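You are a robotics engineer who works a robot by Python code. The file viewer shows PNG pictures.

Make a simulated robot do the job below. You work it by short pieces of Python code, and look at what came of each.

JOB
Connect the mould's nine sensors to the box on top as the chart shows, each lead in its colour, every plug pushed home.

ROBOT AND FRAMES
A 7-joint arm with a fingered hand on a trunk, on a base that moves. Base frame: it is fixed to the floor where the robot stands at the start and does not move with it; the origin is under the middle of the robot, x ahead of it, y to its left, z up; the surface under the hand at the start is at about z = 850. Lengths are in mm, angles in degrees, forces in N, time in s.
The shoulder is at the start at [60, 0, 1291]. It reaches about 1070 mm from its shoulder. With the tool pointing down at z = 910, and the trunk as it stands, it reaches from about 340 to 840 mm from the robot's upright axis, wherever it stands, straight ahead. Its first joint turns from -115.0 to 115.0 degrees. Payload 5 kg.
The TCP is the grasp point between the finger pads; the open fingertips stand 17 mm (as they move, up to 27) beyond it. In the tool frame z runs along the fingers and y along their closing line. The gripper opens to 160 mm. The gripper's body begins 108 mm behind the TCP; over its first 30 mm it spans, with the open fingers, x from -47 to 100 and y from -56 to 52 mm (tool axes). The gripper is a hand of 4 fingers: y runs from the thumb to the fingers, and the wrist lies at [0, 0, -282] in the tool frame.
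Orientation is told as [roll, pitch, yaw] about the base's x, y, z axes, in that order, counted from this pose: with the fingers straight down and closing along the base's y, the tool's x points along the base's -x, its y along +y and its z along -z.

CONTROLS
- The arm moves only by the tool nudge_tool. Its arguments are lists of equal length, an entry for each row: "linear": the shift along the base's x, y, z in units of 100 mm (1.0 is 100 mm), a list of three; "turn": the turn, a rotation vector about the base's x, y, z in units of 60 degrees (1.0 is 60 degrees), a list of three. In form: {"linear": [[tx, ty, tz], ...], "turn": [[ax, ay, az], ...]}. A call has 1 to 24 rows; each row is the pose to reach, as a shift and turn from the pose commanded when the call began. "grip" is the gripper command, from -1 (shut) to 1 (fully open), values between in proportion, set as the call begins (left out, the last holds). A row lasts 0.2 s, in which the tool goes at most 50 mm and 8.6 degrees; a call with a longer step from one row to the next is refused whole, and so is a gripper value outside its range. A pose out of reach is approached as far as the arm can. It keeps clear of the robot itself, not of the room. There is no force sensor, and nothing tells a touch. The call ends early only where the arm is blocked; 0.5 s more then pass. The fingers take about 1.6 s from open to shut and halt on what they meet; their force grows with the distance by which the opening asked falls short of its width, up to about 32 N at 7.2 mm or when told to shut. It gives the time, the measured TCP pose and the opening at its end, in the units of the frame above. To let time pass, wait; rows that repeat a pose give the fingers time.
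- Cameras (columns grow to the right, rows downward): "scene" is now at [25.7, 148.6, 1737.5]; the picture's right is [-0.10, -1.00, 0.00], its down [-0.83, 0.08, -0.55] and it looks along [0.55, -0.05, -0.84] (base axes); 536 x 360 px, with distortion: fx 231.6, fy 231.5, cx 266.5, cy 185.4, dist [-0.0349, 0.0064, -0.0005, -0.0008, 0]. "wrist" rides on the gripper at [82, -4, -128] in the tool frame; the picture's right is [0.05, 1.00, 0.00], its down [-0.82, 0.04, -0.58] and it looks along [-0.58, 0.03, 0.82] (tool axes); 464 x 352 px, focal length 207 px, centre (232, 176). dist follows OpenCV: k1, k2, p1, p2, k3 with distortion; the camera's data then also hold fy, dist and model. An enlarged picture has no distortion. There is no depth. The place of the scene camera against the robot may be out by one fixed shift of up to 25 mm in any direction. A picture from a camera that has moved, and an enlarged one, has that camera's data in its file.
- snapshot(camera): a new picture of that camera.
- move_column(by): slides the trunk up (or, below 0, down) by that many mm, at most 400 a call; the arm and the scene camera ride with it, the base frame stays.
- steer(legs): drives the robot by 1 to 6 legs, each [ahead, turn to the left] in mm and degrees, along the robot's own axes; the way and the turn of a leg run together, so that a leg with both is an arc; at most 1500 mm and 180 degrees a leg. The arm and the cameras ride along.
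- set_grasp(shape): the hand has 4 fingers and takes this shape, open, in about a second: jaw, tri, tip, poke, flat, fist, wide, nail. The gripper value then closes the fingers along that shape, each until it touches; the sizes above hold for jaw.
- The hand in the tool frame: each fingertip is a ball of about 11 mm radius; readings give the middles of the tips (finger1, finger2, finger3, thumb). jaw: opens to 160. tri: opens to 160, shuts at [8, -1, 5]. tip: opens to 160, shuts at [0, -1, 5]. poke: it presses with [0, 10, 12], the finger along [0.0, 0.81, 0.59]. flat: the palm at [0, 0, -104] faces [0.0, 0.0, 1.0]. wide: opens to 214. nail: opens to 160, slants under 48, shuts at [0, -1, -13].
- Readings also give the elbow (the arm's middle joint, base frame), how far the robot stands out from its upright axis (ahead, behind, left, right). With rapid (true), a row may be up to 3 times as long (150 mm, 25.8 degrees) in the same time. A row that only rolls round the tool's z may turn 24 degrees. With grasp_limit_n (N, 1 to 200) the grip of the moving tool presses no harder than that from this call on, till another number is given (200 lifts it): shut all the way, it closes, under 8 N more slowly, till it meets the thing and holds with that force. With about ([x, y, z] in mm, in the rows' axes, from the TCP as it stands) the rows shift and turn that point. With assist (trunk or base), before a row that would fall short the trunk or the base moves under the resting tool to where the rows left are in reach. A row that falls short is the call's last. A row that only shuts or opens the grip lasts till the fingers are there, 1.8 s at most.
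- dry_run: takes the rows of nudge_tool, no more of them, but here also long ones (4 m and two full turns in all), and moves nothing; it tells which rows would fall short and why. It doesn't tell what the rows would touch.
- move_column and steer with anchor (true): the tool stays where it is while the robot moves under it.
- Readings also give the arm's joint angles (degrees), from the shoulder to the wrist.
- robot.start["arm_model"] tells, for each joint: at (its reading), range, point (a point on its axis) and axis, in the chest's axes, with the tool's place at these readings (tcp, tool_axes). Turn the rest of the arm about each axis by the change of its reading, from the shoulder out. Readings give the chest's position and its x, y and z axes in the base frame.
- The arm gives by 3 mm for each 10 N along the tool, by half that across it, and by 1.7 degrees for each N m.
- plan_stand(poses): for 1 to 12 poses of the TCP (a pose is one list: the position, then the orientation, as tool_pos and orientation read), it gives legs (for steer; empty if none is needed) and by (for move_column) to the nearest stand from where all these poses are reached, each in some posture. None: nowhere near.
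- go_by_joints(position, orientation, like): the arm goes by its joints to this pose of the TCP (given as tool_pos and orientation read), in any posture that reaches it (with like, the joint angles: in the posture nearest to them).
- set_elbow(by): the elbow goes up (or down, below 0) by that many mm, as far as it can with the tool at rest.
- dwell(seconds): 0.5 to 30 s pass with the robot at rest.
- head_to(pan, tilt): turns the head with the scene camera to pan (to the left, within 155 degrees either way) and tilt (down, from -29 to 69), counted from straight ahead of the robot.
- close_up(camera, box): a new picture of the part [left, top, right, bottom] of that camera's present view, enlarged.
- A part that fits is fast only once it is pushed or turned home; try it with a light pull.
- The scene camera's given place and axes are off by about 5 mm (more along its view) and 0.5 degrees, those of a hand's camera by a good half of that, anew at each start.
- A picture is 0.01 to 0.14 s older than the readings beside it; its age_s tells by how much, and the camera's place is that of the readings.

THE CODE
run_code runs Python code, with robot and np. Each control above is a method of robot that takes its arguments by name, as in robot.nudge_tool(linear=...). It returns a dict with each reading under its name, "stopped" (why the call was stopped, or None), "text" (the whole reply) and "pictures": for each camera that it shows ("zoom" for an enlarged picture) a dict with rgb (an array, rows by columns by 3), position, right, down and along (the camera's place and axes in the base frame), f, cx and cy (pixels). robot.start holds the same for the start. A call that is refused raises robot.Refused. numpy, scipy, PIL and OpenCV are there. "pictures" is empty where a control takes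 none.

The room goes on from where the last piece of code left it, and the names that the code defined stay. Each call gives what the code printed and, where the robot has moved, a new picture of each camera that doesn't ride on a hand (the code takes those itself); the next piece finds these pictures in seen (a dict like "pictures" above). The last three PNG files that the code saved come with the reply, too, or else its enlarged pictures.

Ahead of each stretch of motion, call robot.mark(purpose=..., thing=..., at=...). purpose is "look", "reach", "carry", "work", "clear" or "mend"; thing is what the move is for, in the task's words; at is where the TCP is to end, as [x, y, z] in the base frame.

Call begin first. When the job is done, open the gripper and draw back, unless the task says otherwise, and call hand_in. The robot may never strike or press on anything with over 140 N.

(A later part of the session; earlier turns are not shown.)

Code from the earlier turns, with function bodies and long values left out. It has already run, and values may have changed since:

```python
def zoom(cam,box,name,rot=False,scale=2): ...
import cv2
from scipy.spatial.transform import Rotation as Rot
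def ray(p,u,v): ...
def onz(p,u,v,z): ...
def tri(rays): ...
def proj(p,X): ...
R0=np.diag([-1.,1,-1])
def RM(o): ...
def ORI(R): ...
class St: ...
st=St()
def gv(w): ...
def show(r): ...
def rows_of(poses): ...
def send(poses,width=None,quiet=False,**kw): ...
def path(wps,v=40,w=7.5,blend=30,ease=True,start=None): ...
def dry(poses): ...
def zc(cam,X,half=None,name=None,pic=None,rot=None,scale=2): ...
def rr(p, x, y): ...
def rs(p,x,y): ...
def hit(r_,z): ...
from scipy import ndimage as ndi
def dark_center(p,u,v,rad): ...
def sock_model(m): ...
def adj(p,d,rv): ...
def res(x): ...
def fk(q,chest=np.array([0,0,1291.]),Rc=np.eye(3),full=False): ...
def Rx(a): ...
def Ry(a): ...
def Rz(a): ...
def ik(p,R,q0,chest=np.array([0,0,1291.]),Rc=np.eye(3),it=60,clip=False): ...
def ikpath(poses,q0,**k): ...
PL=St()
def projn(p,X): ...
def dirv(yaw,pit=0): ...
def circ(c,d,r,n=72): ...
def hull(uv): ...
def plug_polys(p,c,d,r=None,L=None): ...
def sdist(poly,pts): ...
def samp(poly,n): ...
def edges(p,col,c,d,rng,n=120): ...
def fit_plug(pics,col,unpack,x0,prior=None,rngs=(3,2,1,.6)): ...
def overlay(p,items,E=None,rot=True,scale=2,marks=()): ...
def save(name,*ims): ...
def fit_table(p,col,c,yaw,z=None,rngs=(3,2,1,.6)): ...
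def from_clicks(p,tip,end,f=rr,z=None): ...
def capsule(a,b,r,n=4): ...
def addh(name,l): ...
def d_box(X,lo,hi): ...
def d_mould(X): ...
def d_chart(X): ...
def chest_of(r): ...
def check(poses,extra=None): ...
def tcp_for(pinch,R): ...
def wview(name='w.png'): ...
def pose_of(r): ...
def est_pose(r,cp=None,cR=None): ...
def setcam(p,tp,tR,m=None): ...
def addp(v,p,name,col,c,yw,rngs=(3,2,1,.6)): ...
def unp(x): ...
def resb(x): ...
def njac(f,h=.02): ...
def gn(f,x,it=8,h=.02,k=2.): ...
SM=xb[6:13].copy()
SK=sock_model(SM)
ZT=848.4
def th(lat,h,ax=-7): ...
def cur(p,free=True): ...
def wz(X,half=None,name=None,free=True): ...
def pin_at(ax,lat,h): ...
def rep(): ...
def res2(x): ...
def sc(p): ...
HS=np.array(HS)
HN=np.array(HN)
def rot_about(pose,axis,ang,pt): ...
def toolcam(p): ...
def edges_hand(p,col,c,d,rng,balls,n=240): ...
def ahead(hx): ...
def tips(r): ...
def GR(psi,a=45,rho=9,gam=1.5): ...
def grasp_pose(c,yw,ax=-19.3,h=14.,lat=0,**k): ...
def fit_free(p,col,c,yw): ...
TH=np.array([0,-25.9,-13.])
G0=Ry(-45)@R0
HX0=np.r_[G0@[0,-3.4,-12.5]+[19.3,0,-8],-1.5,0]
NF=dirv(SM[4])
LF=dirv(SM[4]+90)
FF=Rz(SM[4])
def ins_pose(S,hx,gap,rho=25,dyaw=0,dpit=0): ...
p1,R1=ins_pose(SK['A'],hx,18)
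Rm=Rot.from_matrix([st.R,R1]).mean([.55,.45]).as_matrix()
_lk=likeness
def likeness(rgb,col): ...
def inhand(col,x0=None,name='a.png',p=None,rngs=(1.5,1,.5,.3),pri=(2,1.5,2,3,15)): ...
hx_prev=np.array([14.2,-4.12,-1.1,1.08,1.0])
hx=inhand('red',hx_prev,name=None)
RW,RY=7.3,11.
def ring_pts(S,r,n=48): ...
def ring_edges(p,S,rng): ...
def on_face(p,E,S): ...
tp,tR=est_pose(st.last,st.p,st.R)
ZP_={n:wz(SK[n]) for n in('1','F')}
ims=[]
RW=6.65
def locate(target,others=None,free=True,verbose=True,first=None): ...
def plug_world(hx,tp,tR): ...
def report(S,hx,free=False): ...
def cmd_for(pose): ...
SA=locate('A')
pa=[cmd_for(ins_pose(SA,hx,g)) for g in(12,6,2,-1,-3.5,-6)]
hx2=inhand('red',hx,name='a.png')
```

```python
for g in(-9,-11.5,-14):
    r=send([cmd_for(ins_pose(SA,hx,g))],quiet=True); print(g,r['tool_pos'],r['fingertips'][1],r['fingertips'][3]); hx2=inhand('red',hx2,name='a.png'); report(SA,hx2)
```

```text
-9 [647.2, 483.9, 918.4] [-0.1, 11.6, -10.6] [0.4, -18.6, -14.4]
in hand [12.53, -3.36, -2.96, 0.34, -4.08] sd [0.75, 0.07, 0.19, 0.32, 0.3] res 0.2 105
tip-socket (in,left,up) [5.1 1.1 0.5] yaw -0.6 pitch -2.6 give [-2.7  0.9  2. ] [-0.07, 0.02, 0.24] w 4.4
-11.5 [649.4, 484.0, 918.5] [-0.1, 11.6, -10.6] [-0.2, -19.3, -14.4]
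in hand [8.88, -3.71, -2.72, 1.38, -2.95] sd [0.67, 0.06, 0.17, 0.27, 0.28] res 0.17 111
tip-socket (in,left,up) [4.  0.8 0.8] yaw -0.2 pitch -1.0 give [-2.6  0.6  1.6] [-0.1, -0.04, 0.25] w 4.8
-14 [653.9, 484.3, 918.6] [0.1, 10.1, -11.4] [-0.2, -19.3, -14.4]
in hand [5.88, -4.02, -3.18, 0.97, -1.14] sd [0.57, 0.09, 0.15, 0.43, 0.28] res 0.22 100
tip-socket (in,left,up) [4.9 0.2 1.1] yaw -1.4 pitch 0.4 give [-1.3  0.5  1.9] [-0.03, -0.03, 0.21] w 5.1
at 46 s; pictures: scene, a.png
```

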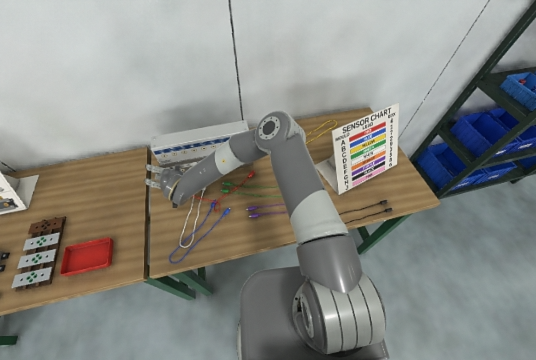

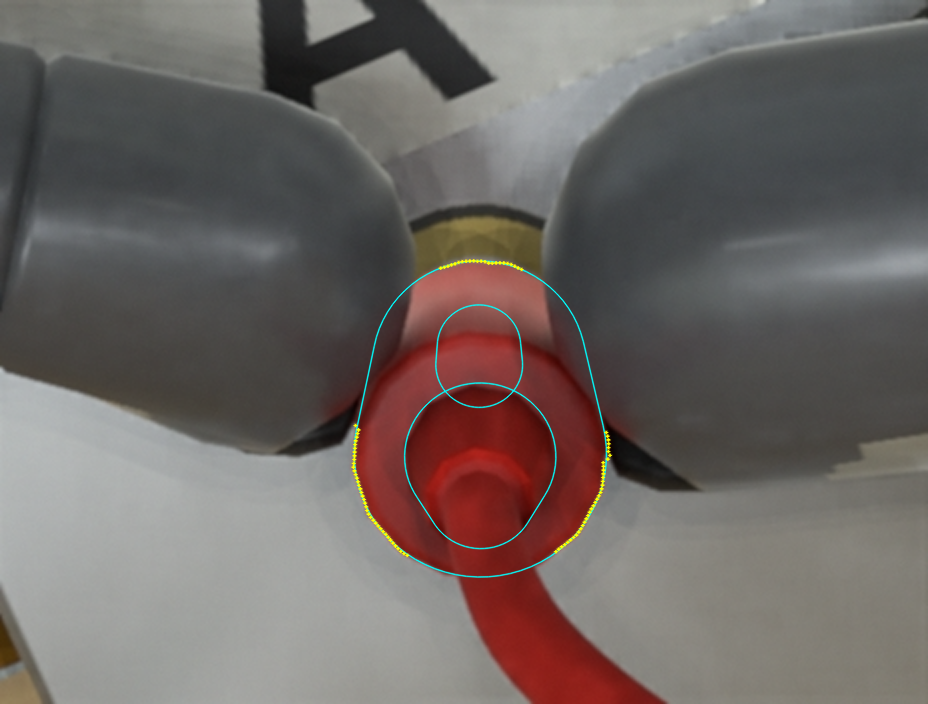

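```python
HANDPOLY=None
def hidden(pw,tp,tR,X):
    """is X behind a finger or the palm, seen from the hand camera"""
    o=pw['position']; v=X-o; v/=np.linalg.norm(v); m=np.isin(HN,['f1','f2','f3','th','palm']); C=tp+HS[m,:3]@tR.T
    return (np.linalg.norm(np.cross(C-o,v),axis=1)-HS[m,3]).min()
def locate(target,free=True,verbose=True,use_target=True):
    tp,tR=est_pose(st.last,st.p,st.R) if free else est_pose(st.last)
    pw=setcam(robot.snapshot(camera='wrist')['pictures']['wrist'],tp,tR); H,Wd=pw['rgb'].shape[:2]
    obs={}; P={target:setcam(st.hp,tp,tR)} if use_target else {}
    for n in SK:
        if n==target or (SK[n]-pw['position'])@pw['along']<30: continue
        u,v=projn(pw,SK[n])[0]
        if not(6<u<Wd-6 and 6<v<H-6) or hidden(pw,tp,tR,SK[n])<-9: continue
        u=np.clip(u,38.7,Wd-38.7); v=np.clip(v,29.4,H-29.4)
        P[n]=setcam(robot.close_up(camera='wrist',box=[u-38.7,v-29.4,u+38.7,v+29.4])['pictures']['zoom'],tp,tR)
    for n,p in P.items():
        p.pop('like_ring',None); S=SK[n].copy(); ok=True
        for rg in(3,1.2):
            E=ring_edges(p,S,rg)
            if len(E)<7: ok=False; break
            X=on_face(p,E,SK[n]); x,_,rs_=gn(lambda x:np.r_[np.linalg.norm(X-SK[n]-x[0]*LF-[0,0,x[1]],axis=1)-RW,x*.01],[0,0],k=.1); S=SK[n]+x[0]*LF+[0,0,x[1]]
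        if ok and np.median(np.abs(rs_))<.15 and (np.abs(rs_[:-2])<.25).sum()>=7: obs[n]=(p,E[np.abs(rs_[:-2])<.25],x)
    def f(x):
        Q=Rot.from_rotvec(x[3:],degrees=True).as_matrix(); r=[x[:3]/[1.5,2,2],x[3:]/.2]
        for n,(p,E,_) in obs.items():
            S=SK[target]+FF@x[:3]+Q@(SK[n]-SK[target]); r.append((np.linalg.norm(on_face(p,E,S)-S,axis=1)-RW)/(.15 if n==target else .4))
        return np.concatenate(r)
    x,sd,rs_=gn(f,np.zeros(6))
    if verbose: print('socket',target,'shift',x.round(2).tolist(),'sd',sd[:3].round(2).tolist(),{n:(len(o[1]),o[2].round(1).tolist()) for n,o in obs.items()})
    st.tp,st.tR=tp,tR
    return SK[target]+FF@x[:3]
SA2=locate('A',free=False); report(SA2,hx2); wview()
zc('scene',SK['A'],name='b.png');
```

```text
socket A shift [0.9, -0.44, 1.95, 0.12, -0.01, 0.08] sd [0.41, 0.17, 0.21] {'1': (29, [-0.7, 1.6]), 'E': (48, [0.5, 1.8])}
tip-socket (in,left,up) [ 4.1 -0.2 -0.1] yaw -1.4 pitch 0.4 give [-1.3  0.5  1.9] [-0.03, -0.03, 0.21] w 5.1
at 46 s; pictures: w.png, b.png
```

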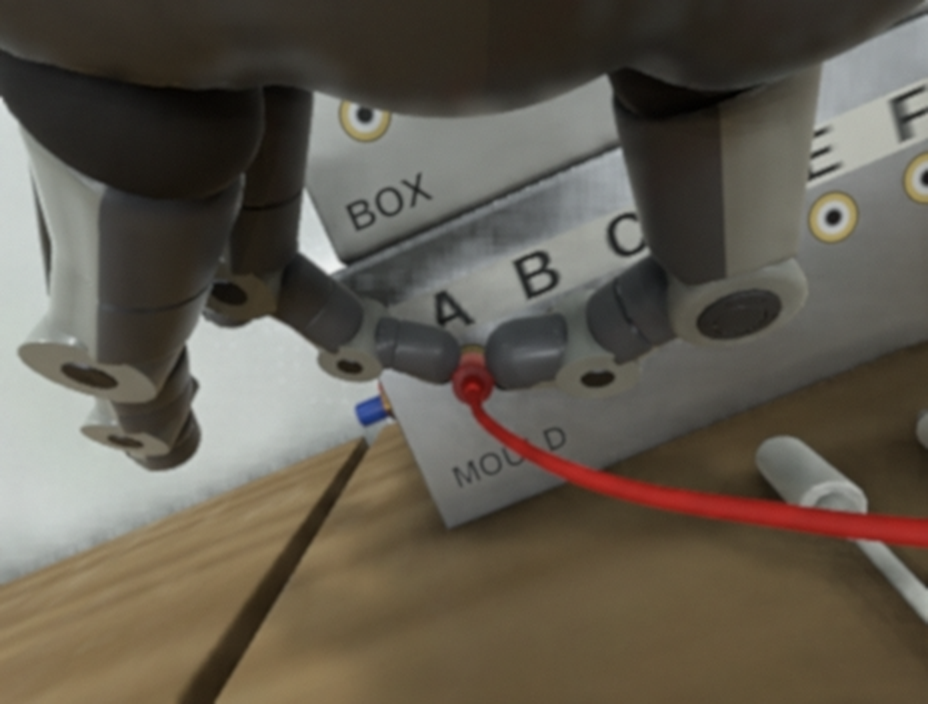

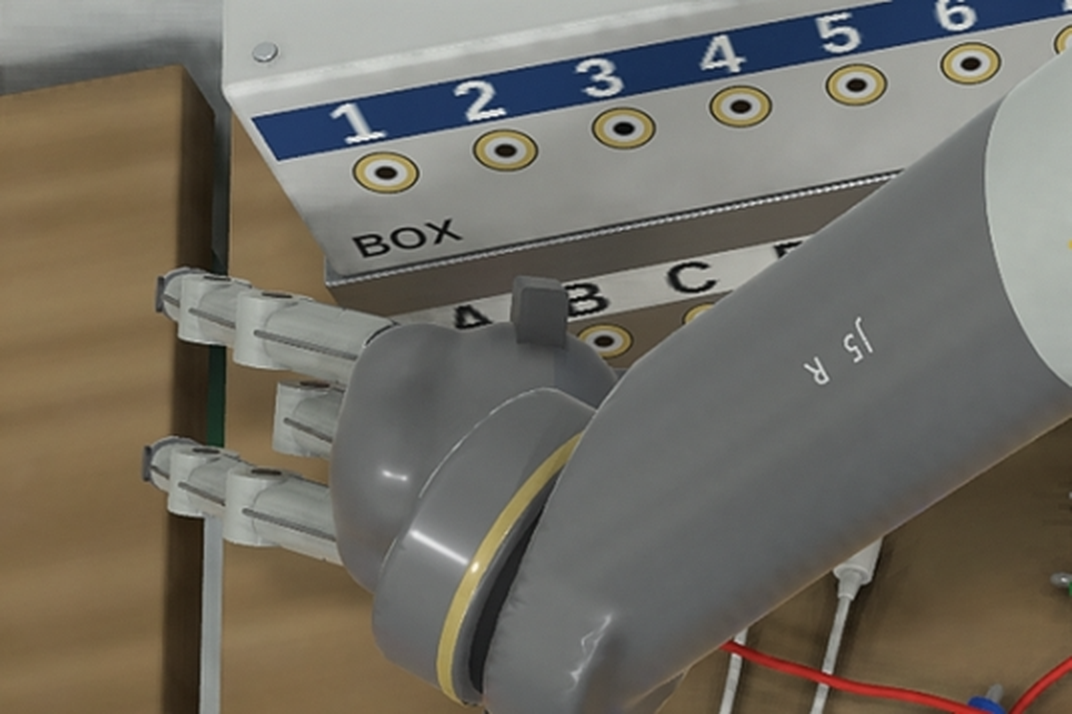

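```python
r=send([(st.p,st.R)]*3,width=0,grasp_limit_n=200); r=robot.dwell(seconds=.8); st.last=r; tips(r)
hx3=inhand('red',hx2,name='a.png'); SA3=locate('A',free=False); report(SA3,hx3)
p0=st.p.copy()
for g in(2.5,5):
    r=send([(p0+NF*g,st.R)],quiet=True); tips(r); hx3=inhand('red',hx3,name='b.png'); SA3=locate('A',free=False); report(SA3,hx3)
```

```text
t 47.3 pos [653.0, 484.9, 919.1] ori [34.1, -40.7, -17.3] w 3.0 stopped None
  cmd [654.5 484.3 917.5] [ 34.1 -40.7 -17.5] tips [[29.9, 96.0, 4.1], [0.1, 10.1, -11.4], [-29.6, 96.0, 4.7], [0.5, -19.4, -13.5]] q [-3.9, 81.7, 53.8, 94.9, 46.3, -59.1, -112.3] elb [441.9, 58.0, 1325.9] chest [-0.7, 0.3, 1293.7]
t 48.1 w 2.7 [[30.0, 94.3, 5.2], [0.1, 10.1, -11.4], [-30.0, 95.0, 4.9], [0.5, -19.4, -13.5]]
in hand [5.55, -3.96, -3.29, 2.47, -0.7] sd [0.58, 0.09, 0.15, 0.42, 0.28] res 0.23 99
socket A shift [0.91, -0.09, 2.26, 0.1, -0.01, 0.08] sd [0.41, 0.17, 0.21] {'1': (29, [-0.4, 1.9]), 'E': (48, [0.9, 2.2])}
tip-socket (in,left,up) [ 3.4 -0.3 -0.2] yaw -0.2 pitch 1.4 give [-1.6  0.2  1.7] [-0.08, 0.02, 0.17] w 2.7
t 48.4 w 2.7 [[30.0, 94.3, 5.2], [0.1, 10.1, -11.4], [-30.0, 95.0, 4.9], [0.5, -19.4, -13.5]]
in hand [5.64, -3.98, -3.19, 2.5, 0.21] sd [0.59, 0.09, 0.16, 0.42, 0.3] res 0.21 97
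socket A shift [0.82, 0.57, 2.08, 0.18, -0.01, 0.1] sd [0.41, 0.17, 0.21] {'1': (27, [0.2, 1.8]), 'E': (48, [1.5, 1.8])}
tip-socket (in,left,up) [ 3.3 -0.3 -0.3] yaw -0.4 pitch 2.1 give [-4.3  1.   1.2] [0.03, 0.19, 0.31] w 2.7
t 48.9 w 2.9 [[30.0, 94.3, 5.2], [0.1, 10.1, -11.4], [-30.0, 95.0, 4.9], [0.5, -19.4, -13.5]]
in hand [5.61, -4.33, -2.81, 2.05, 1.93] sd [0.59, 0.09, 0.16, 0.41, 0.31] res 0.21 94
socket A shift [0.45, -0.32, 1.99, 0.09, -0.01, 0.05] sd [0.41, 0.18, 0.22] {'1': (25, [-0.5, 1.8]), 'E': (48, [0.2, 1.8])}
tip-socket (in,left,up) [ 5.1 -0.2 -0.2] yaw -1.7 pitch 3.4 give [-5.4  1.2  0.4] [-0.04, 0.18, 0.19] w 2.9
at 49 s; pictures: scene, a.png, b.png
```

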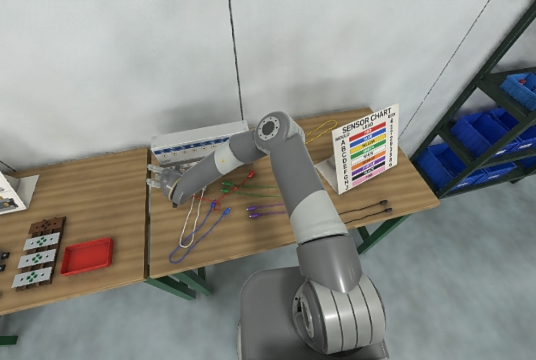

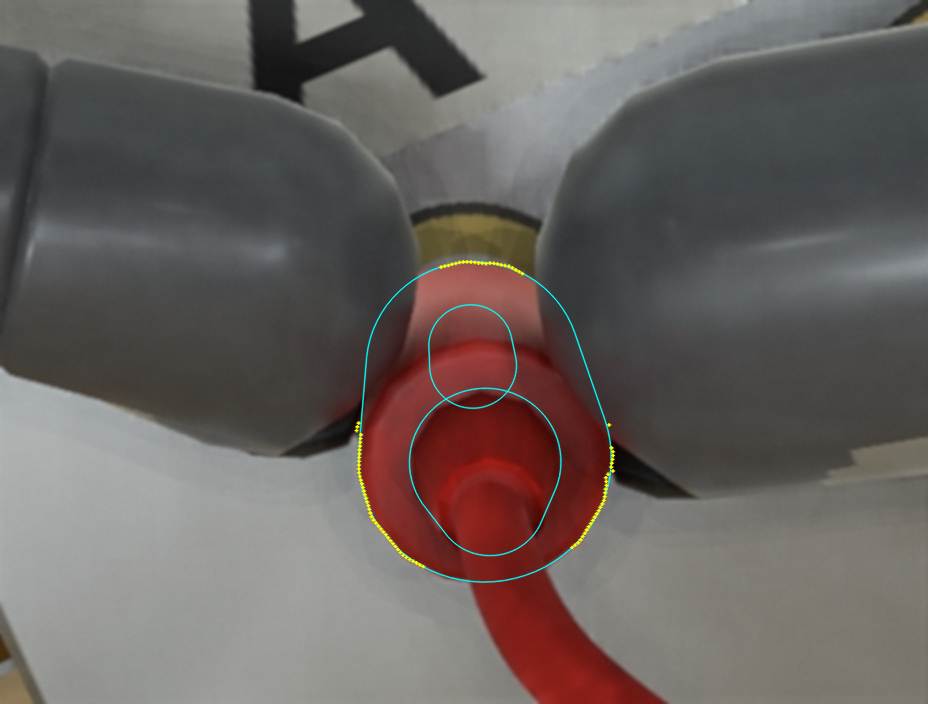

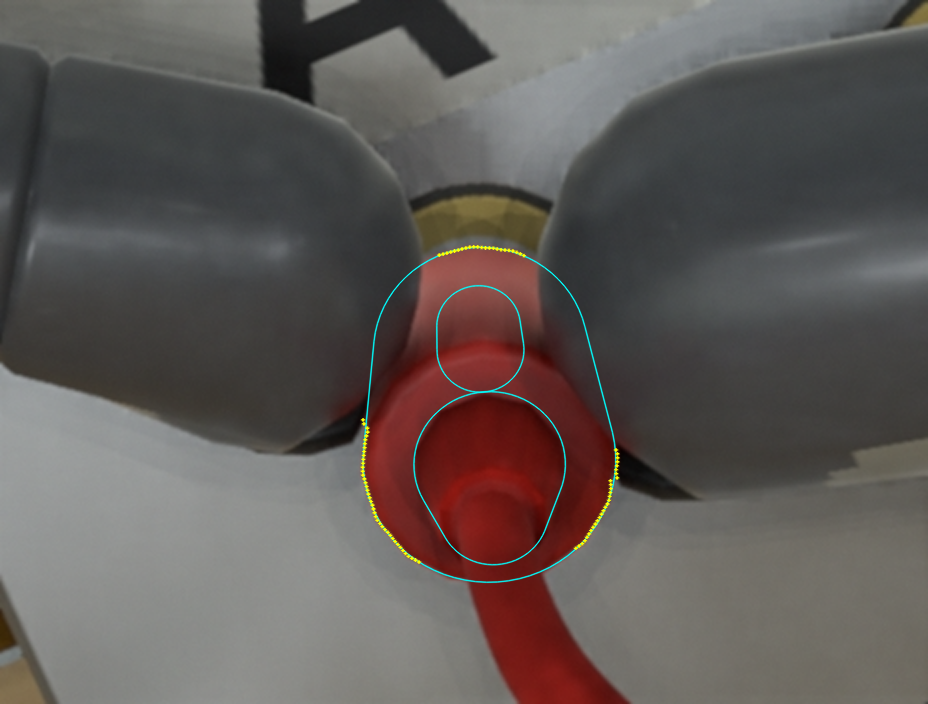

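```python
def vis(n,hx,col,name='b.png'):
    h=inhand(col,hx,name=name); S=locate(n,free=False,verbose=False); tip,d_=plug_world(h,st.tp,st.tR); dd=d_@FF
    print('   tip-socket',(tip-S)@FF,'yaw %.1f pitch %.1f'%(np.degrees(np.arctan2(dd[1],dd[0])),np.degrees(np.arcsin(dd[2]))),'give by sight',(st.tp-S+SK[n]-st.p)@FF,'by reading',(st.tp-st.p)@FF,'w',st.last['width'])
    return h
for g,up in((7.5,.7),(10,1.2),(12,1.2)):
    r=send([(p0+NF*g+[0,0,up],st.R)],quiet=True); hx3=vis('A',hx3,'red')
```

```text
in hand [4.93, -4.3, -2.95, 2.33, -0.54] sd [0.58, 0.09, 0.15, 0.42, 0.28] res 0.2 99
   tip-socket [ 7.5 -0.1 -0.1] yaw -0.4 pitch 1.3 give by sight [-5.3  1.  -1.2] by reading [-4.3  0.6  0.9] w 2.9
in hand [5.08, -4.34, -3.02, 2.27, -0.72] sd [0.55, 0.08, 0.15, 0.4, 0.27] res 0.21 100
   tip-socket [ 9.1 -0.1 -0.2] yaw -0.3 pitch 1.0 give by sight [-6.3  0.9 -1.6] by reading [-4.8  0.6  0.5] w 2.9
in hand [5.01, -4.39, -3.02, 2.19, -0.73] sd [0.55, 0.08, 0.15, 0.4, 0.27] res 0.18 101
   tip-socket [ 9.  -0.1 -0.2] yaw -0.3 pitch 0.8 give by sight [-8.3  1.  -1.5] by reading [-6.4  0.5 -0.7] w 2.2
at 51 s; pictures: scene, b.png
```

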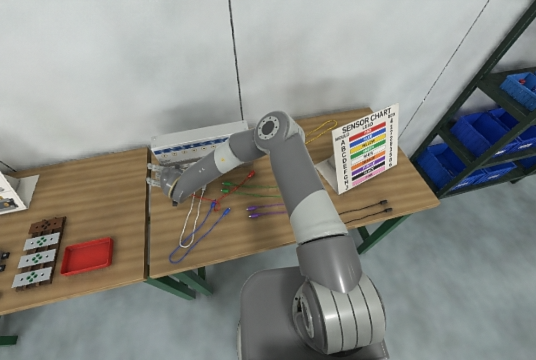

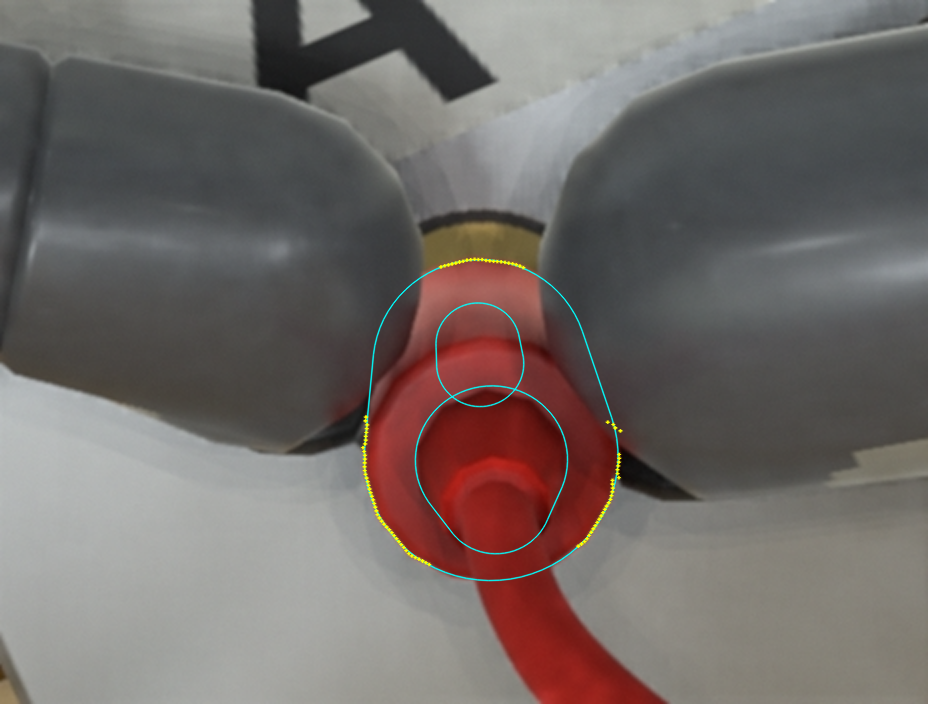

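```python
r=send([(p0+NF*g+[0,0,1.2],st.R) for g in(8,3.7)],quiet=True); hx3=vis('A',hx3,'red',name='a.png')
```

```text
in hand [4.75, -4.49, -3.55, 2.76, -3.32] sd [0.62, 0.08, 0.17, 0.38, 0.27] res 0.22 101
   tip-socket [ 8.6 -0.1 -0.3] yaw 1.0 pitch -0.9 give by sight [-0.3  0.3 -0.3] by reading [ 1.1 -0.8  1.1] w 0.8
at 51 s; pictures: scene, a.png
```

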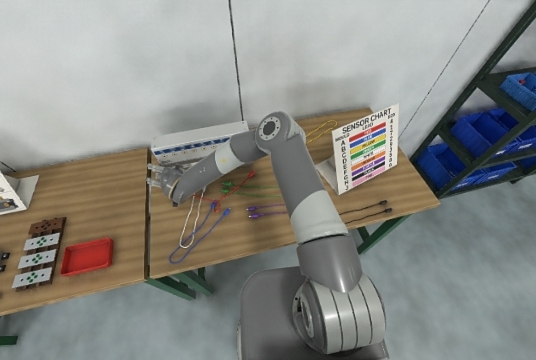

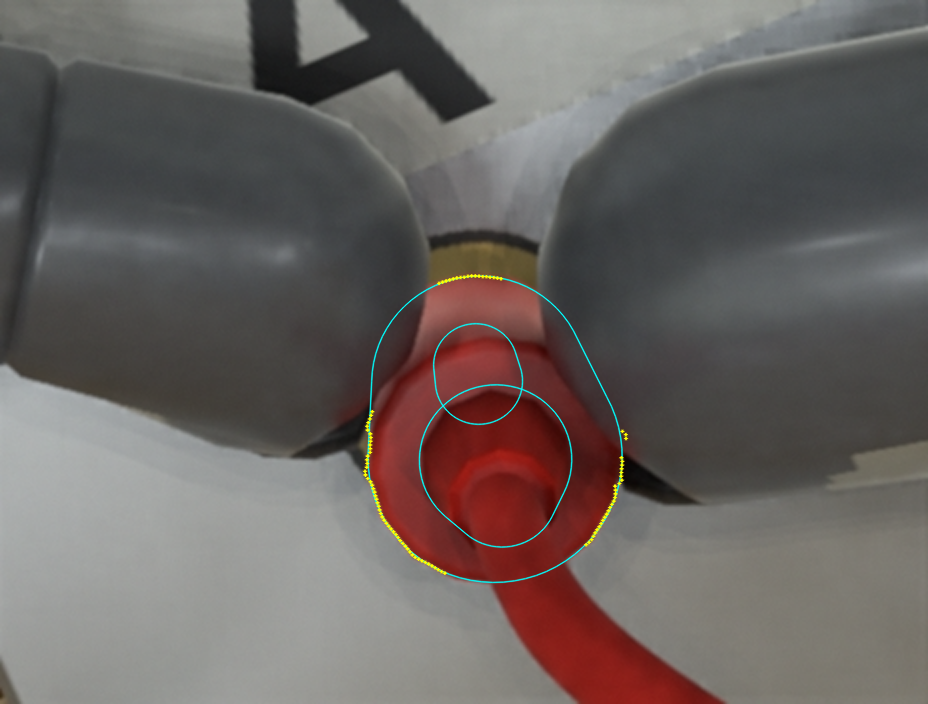

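```python
up=-st.R[:,2]
e1=st.p+up*25; e2=np.array([545,400,1010.])
robot.mark(purpose='clear',thing='red plug in mould socket A',at=e2.tolist())
r=send([(st.p,st.R)],width=24,quiet=True); tips(r)
pa=[(st.p+up*6,st.R)]+path([(e1+up*15,st.R),(e2,GR(-15,a=25,rho=9))],start=(st.p+up*6,st.R),v=35,w=7,blend=20); check(pa); r=send(pa)
wview(); zs_=sc(zc('scene',[580,300,860],half=75,name='a.png')); zc('wrist',SK['A']-NF*20,name='b.png');
```

```text
t 52.8 w 24.5 [[29.8, 122.7, -14.9], [0.4, 22.9, -12.6], [-30.2, 124.1, -13.6], [-0.1, -25.4, -13.5]]
clearance {'table': (51.0, 'th', 0), 'mould': (19.8, 'f2', 0), 'chart': (333.9, 'arm', 0)} rows 8
every row is in reach

t 54.9 pos [544.2, 399.4, 1010.1] ori [10.1, -25.2, -17.5] w 24.4 stopped None
  cmd [ 545.  400. 1010.] [  9.9 -24.9 -17.7] tips [[30.2, 123.9, -14.8], [0.4, 22.9, -12.6], [-30.5, 123.7, -15.0], [-0.1, -25.4, -13.5]] q [-2.1, 60.9, 61.3, 106.9, 102.4, -71.3, -124.2] elb [405.6, 47.3, 1463.1] chest [-0.0, -0.6, 1290.0]
at 55 s; pictures: scene, w.png, a.png, b.png
```

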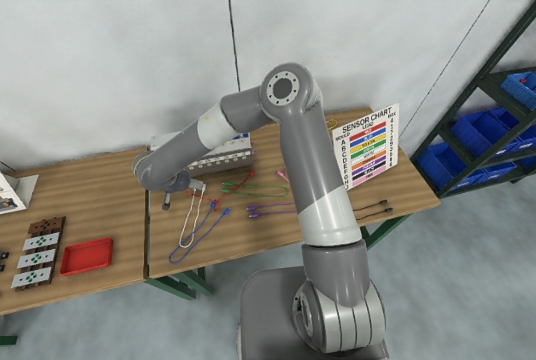

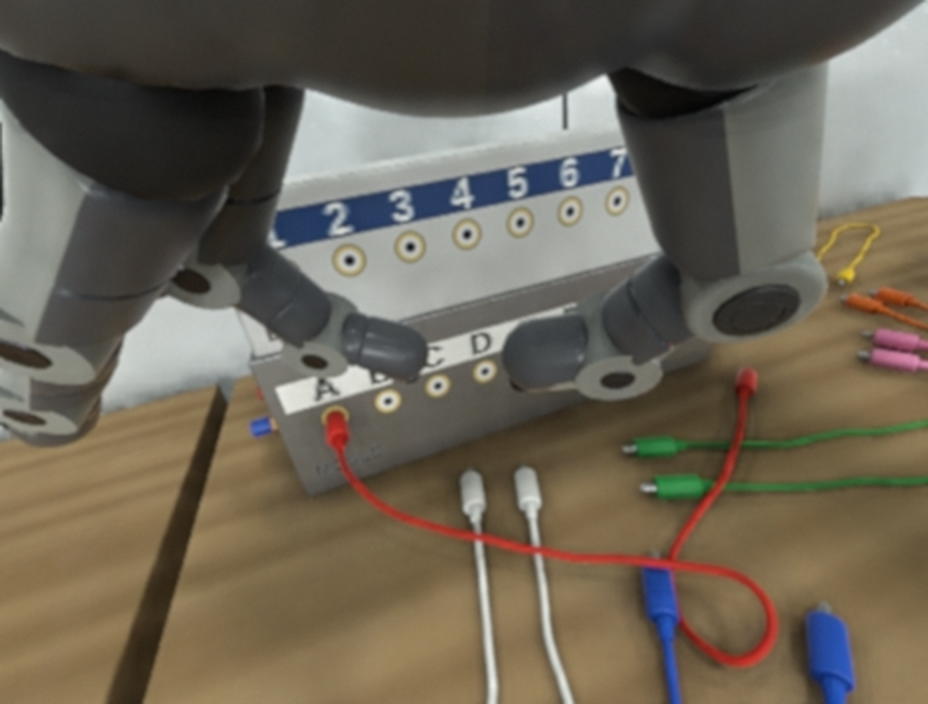

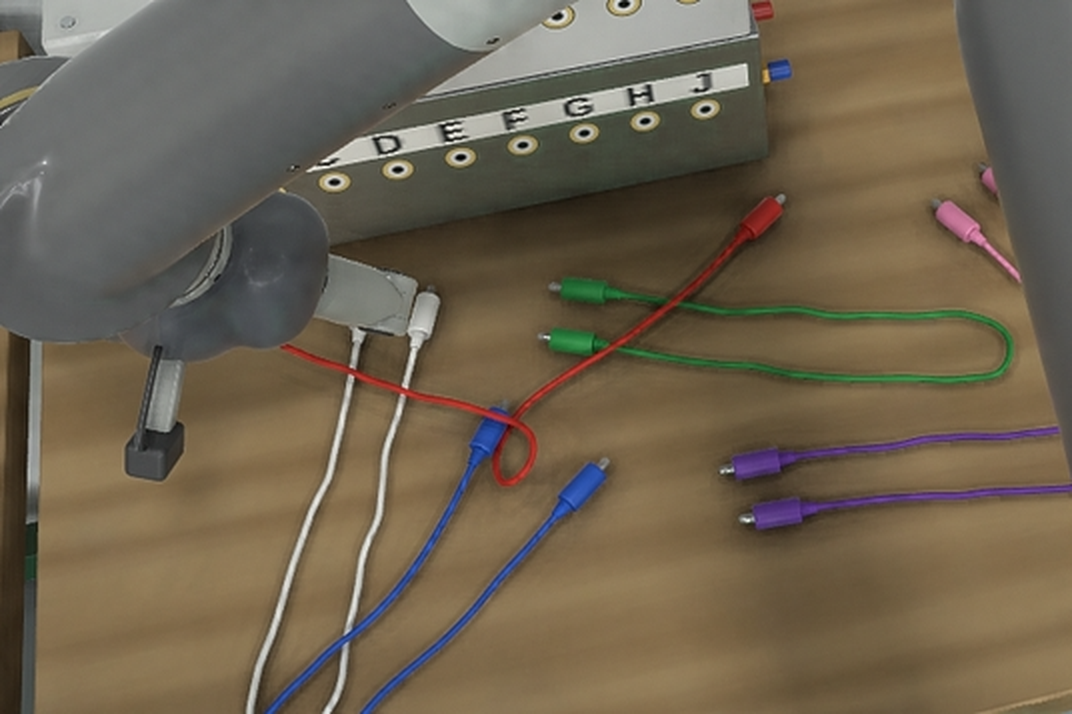

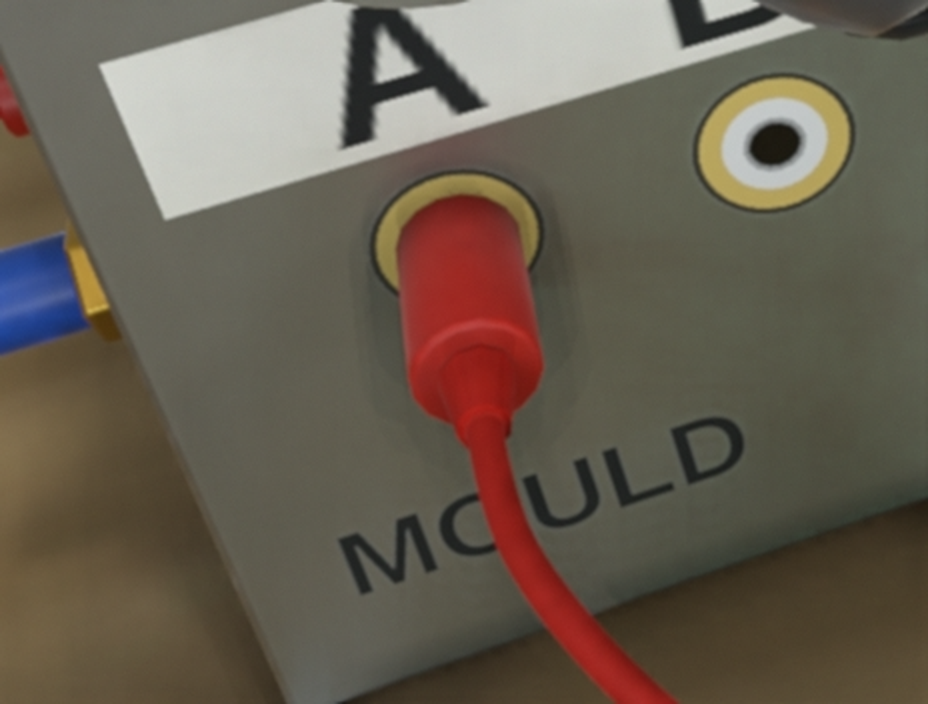

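```python
def seat(n,col,p=None,S=None,name=None):
    """gap between a plugged-in plug's face and the panel, from the hand camera at its present place"""
    if S is None: S=locate(n,use_target=False,verbose=False)
    p=p or setcam(zc('wrist',S-NF*16),st.tp,st.tR)
    un=lambda x:(S-NF*x[0]+LF*x[3]+[0,0,x[4]]-dirv(SM[4]+x[1],x[2])*PL.L/2,dirv(SM[4]+x[1],x[2]))
    x,E,e,k=fit_plug([p],col,un,np.zeros(5),prior=lambda x:np.r_[x[1:3]/2,x[3:]/.05],rngs=(2,1,.5))
    print('seat',n,col,'gap %.2f yaw %.1f pitch %.1f'%tuple(x[:3]),x[3:].round(2).tolist(),'res %.2f'%e,k)
    if name: save(name,overlay(p,[un(x)],E[0]))
    return x
seat('A','red')
bs=sc(zc('scene',[510,320,856]))
B1=fit_table(bs,'blue',*from_clicks(zs_,(506,402),(474,462),rs)); B2=fit_table(bs,'blue',*from_clicks(zs_,(608,459),(557,514),rs))
print(B1[0],B1[1],B1[3:],B2[0],B2[1],B2[3:])
save('a.png',overlay(bs,[(q[0],dirv(q[1])) for q in(B1,B2)],rot=False))
bw=wz((B1[0]+B2[0])/2,half=70)
B1w=fit_table(bw,'blue',B1[0],B1[1]); B2w=fit_table(bw,'blue',B2[0],B2[1]); print(B1w[0],B1w[1],B1w[3:],B2w[0],B2w[1],B2w[3:])
save('b.png',overlay(bw,[(q[0],dirv(q[1])) for q in(B1w,B2w)]))
```

```text
seat A red gap 0.61 yaw 0.8 pitch -1.1 [-0.1, -0.0] res 0.15 102
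[532.  315.2 856.6] -24.91385965173145 (0.18153515782626414, 79) [488.5 259.1 856.6] -42.29748631931119 (0.22839443973920703, 105)
[528.4 316.3 856.6] -24.76700424400262 (0.2179435781907347, 87) [488.6 258.4 856.6] -42.261078660069856 (0.1828496556566403, 102)
at 55 s; pictures: a.png, b.png
```

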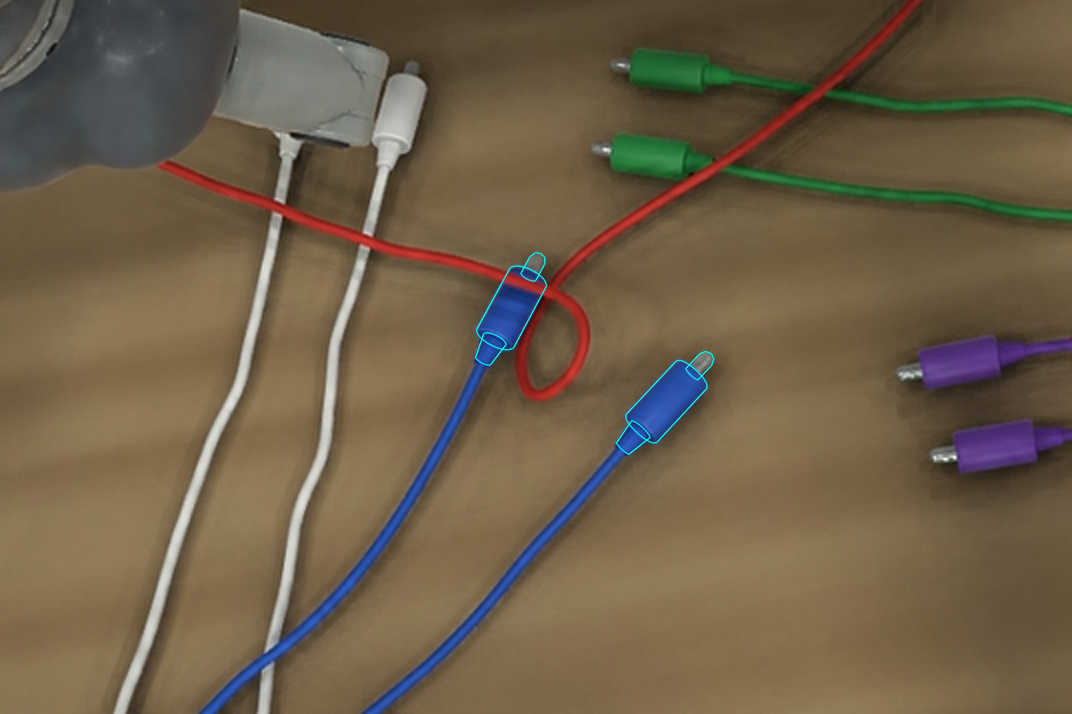

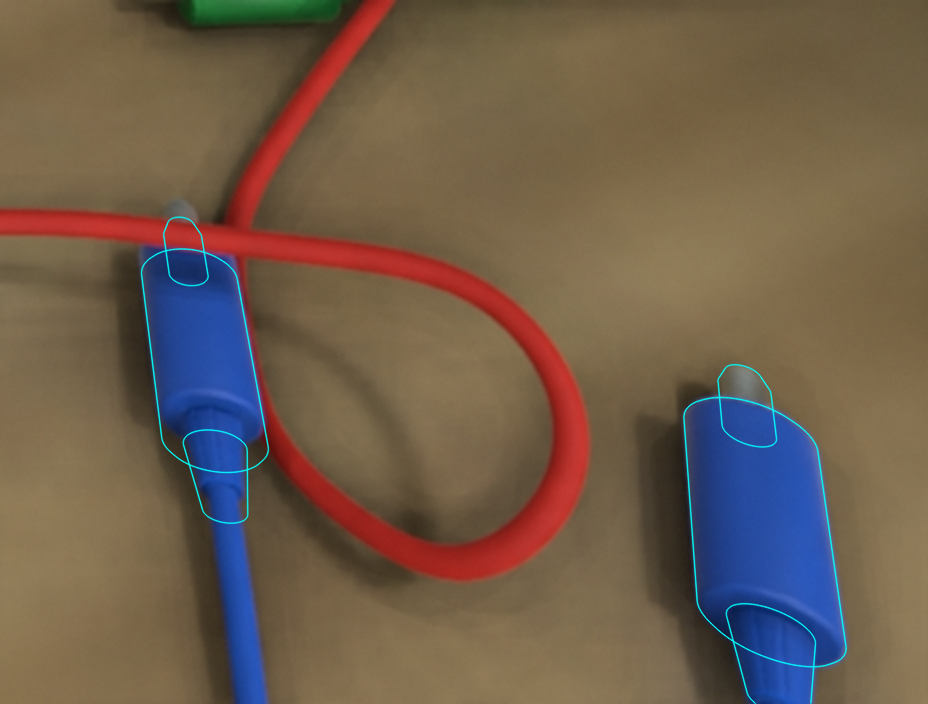

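```python
ZTAB=849.2; ZA=ZTAB+PL.r
NAILC=np.array([0,-4.0,-12.4])    # middle between the closed fingertips
def GR(psi,a=45,rho=7.5,gam=8): return Rz(psi)@Rx(rho)@Rz(gam)@Ry(-a)@R0
def grasp_pose(c,yw,x0=11.8,h=14.0,lat=0,**k):
    """hand pose that has the plug's middle at x0 in the hand frame, the thumb's ball h over the table"""
    R=GR(yw,**k); Rw=R@G0.T; gam=k.get('gam',8)
    ch=np.array([x0,-4.0-(x0-3.5)*np.tan(np.radians(gam)),0.3])
    p=np.r_[c[:2],0]-Rw@ch+dirv(yw+90)*lat; p[2]=ZTAB+h-(R@TH)[2]; return p,R
def sync():
    st.tp,st.tR=est_pose(st.last,st.p,st.R); st.dp=st.tp-st.p; st.dR=st.tR@st.R.T
def refine(col,c_,yw_,name='a.png',half=45,rngs=(4,3,2,1,.6)):
    p=wz(np.r_[c_[:2],ZA],half=half); q=fit_table(p,col,c_,yw_,rngs=rngs)
    x,e,n=fit_free(p,col,q[0],q[1])
    print(col,'at',q[0],round(q[1],1),'moved',(q[0]-np.r_[c_[:2],ZA])@Rz(yw_),'res %.2f'%q[3],q[4],'| free',(x[:3]-q[0])@Rz(yw_),round(x[3],1),'%.2f'%e)
    if name: save(name,overlay(p,[(q[0],dirv(q[1]))],q[2][0]))
    return q[0],q[1]
def hover_pose(c_,yw_,up=40,back=12,**k):
    p,R=grasp_pose(c_,yw_,**k); return p+[0,0,up]-dirv(yw_)*back,R
c,yw=B1[0],B1[1]
hp_=hover_pose(c,yw)
pa=path([(hp_[0]+[0,0,30]-dirv(yw)*10,hp_[1]),hp_],v=35,w=7); check(pa)
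robot.mark(purpose='reach',thing='blue lead, first plug',at=grasp_pose(c,yw)[0].tolist())
r=send(pa); c,yw=refine('blue',c,yw,half=55); wview();
```

```text
clearance {'table': (42.6, 'f1', 5), 'mould': (73.0, 'f3', 0), 'chart': (438.9, 'arm', 0)} rows 6
every row is in reach

t 56.6 pos [509.5, 329.9, 898.3] ori [11.0, -45.7, -24.8] w 24.4 stopped None
  cmd [511.3 328.7 897.6] [ 10.6 -45.6 -24.5] tips [[30.2, 123.9, -14.8], [0.4, 22.9, -12.6], [-30.5, 123.7, -15.0], [-0.1, -25.4, -13.5]] q [-18.5, 68.3, 40.2, 115.5, 85.2, -89.6, -80.4] elb [399.1, 145.8, 1408.2] chest [0.4, 1.1, 1289.7]
blue at [532.6 313.9 856.6] -24.6 moved [ 1.1 -1.   0. ] res 0.25 83 | free [ 0.1  0.  -0. ] -24.5 0.26
at 57 s; pictures: scene, a.png, w.png
```

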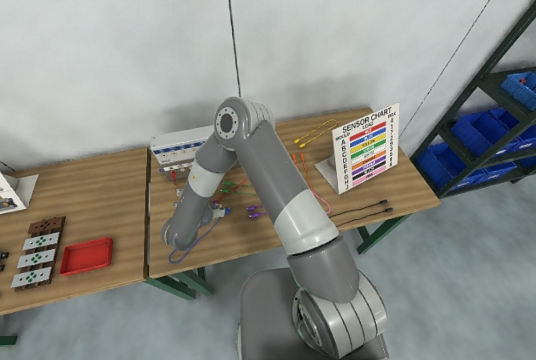

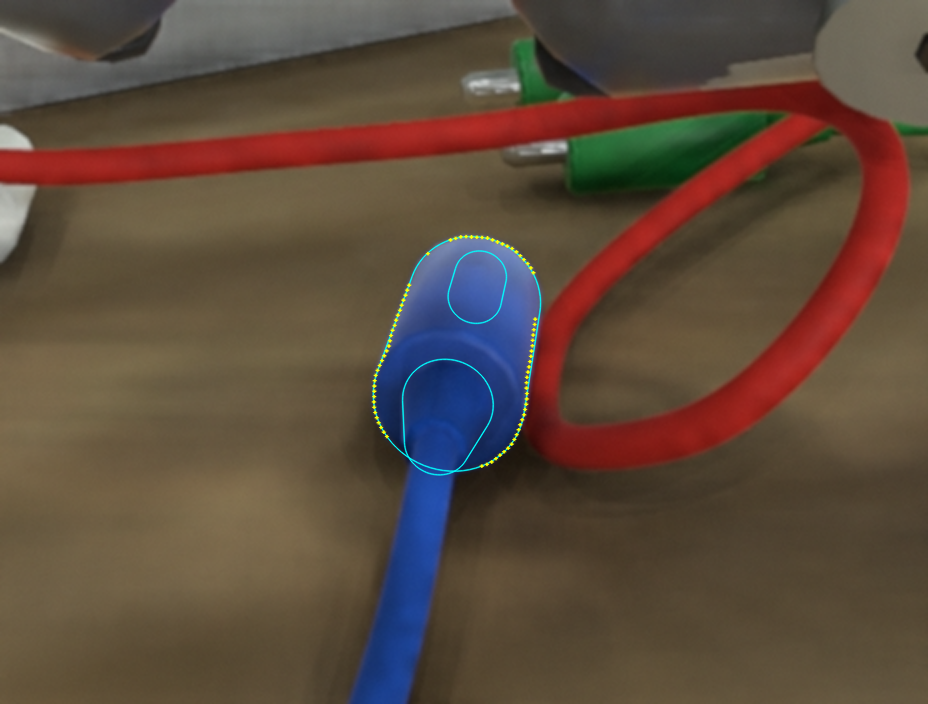

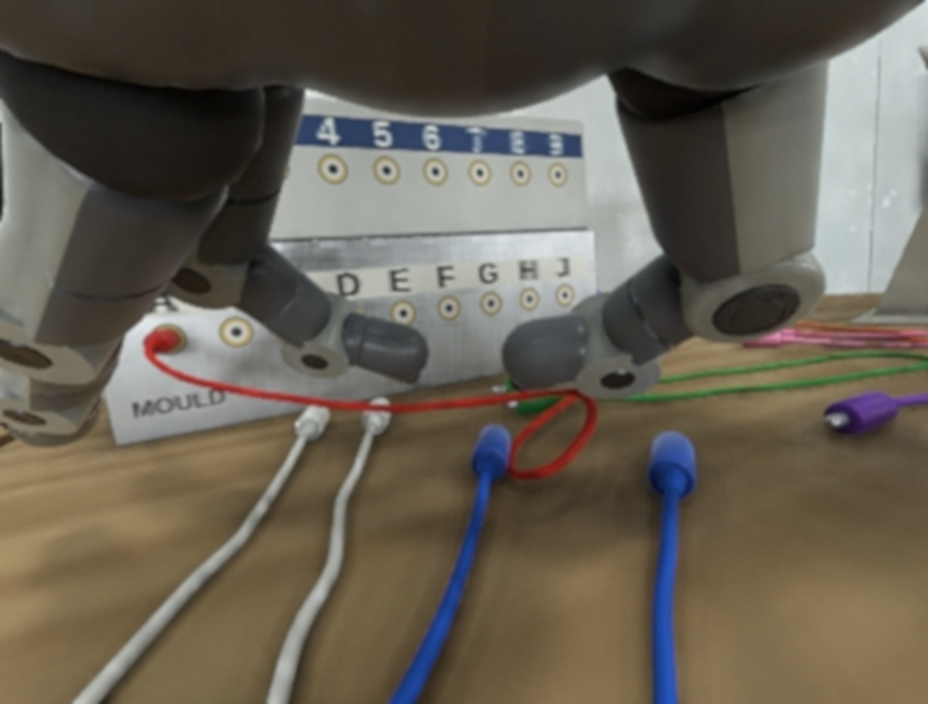

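```python
sync(); d=dirv(yw); l=dirv(yw+90); c=np.r_[c[:2],ZT]
gp,R=cmd_for(grasp_pose(c,yw))
pa=[(gp-d*20+[0,0,28],R),(gp-d*26+[0,0,12],R),(gp-d*22+[0,0,3.5],R),(gp-d*12+[0,0,2.5],R),(gp-d*3+[0,0,2],R),(gp,R)]
r=send(pa); rep()
k5=wz(c+[0,0,10],half=55,free=False,name='a.png')
```

```text
t 58.1 pos [521.0, 323.5, 859.1] ori [10.3, -45.8, -23.7] w 25.0 stopped None
  cmd [523.2 321.6 857.3] [ 10.5 -45.5 -23.9] tips [[30.2, 123.9, -14.8], [0.4, 22.9, -12.6], [-30.5, 123.7, -15.0], [-0.1, -25.4, -13.5]] q [-18.7, 73.2, 37.4, 112.0, 80.7, -88.4, -80.6] elb [413.7, 146.1, 1369.8] chest [-0.2, -0.1, 1291.0]
off [-2.   0.2  1.8] rot [-0.15, -0.29, 0.06]
tips [[-62.9, 121.9, 14.5], [-26.2, 23.5, 21.9], [-20.7, 122.3, 58.1], [-19.7, -24.1, 16.8]]
at 58 s; pictures: scene, a.png
```

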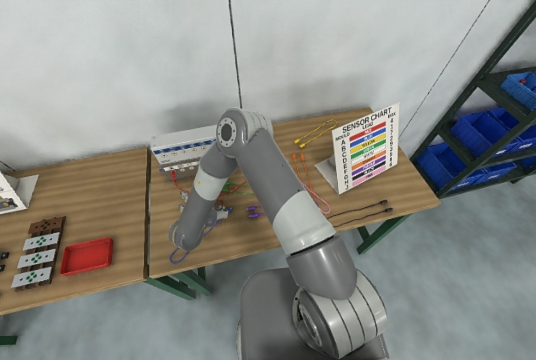

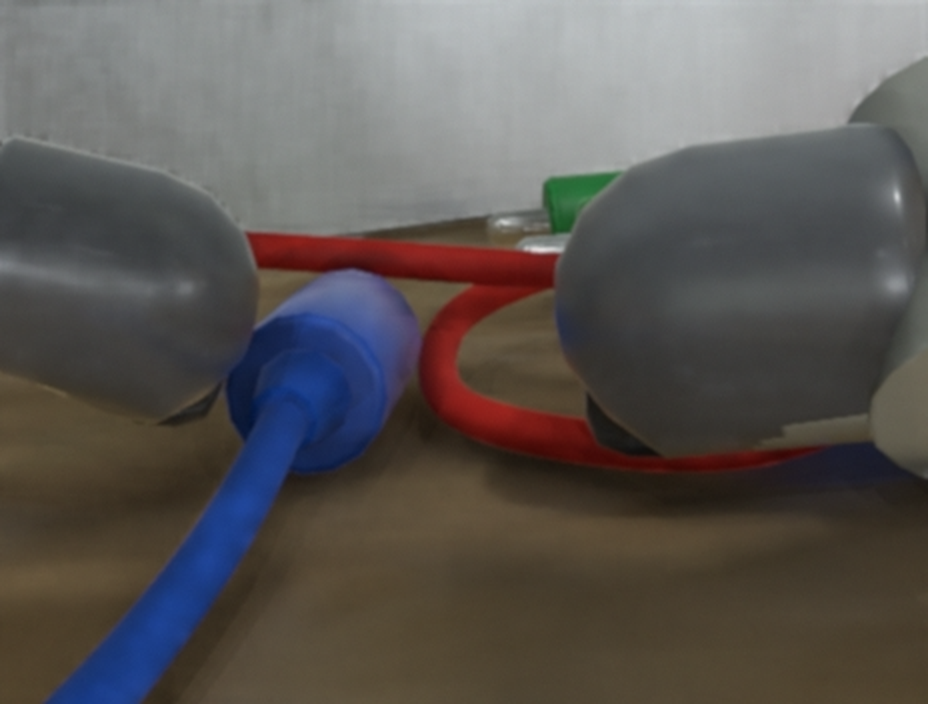

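```python
robot.mark(purpose='mend',thing='blue lead, first plug',at=(gp+l*11).tolist())
r=send([(gp+[0,0,8],R),(gp-d*6+l*3+[0,0,22],R),(gp-d*24+l*8+[0,0,32],R),(gp-d*42+l*11+[0,0,28],R)])
c,yw=refine('blue',c+l*11,yw,half=55,rngs=(6,4,3,2,1,.6)); wview();
```

```text
t 59.5 pos [489.6, 349.2, 884.9] ori [10.5, -45.5, -23.7] w 24.9 stopped None
  cmd [489.5 349.1 885.3] [ 10.5 -45.5 -23.9] tips [[30.2, 123.9, -14.8], [0.4, 22.9, -12.6], [-30.5, 123.7, -15.0], [-0.1, -25.4, -13.5]] q [-22.6, 70.3, 39.8, 113.7, 87.2, -91.1, -78.7] elb [396.6, 165.1, 1389.3] chest [0.2, -0.0, 1290.5]
blue at [542.9 323.6 856.6] -20.7 moved [5.3 2.1 0. ] res 0.24 66 | free [-0.4 -0.1  0.2] -20.7 0.19
at 59 s; pictures: scene, a.png, w.png
```

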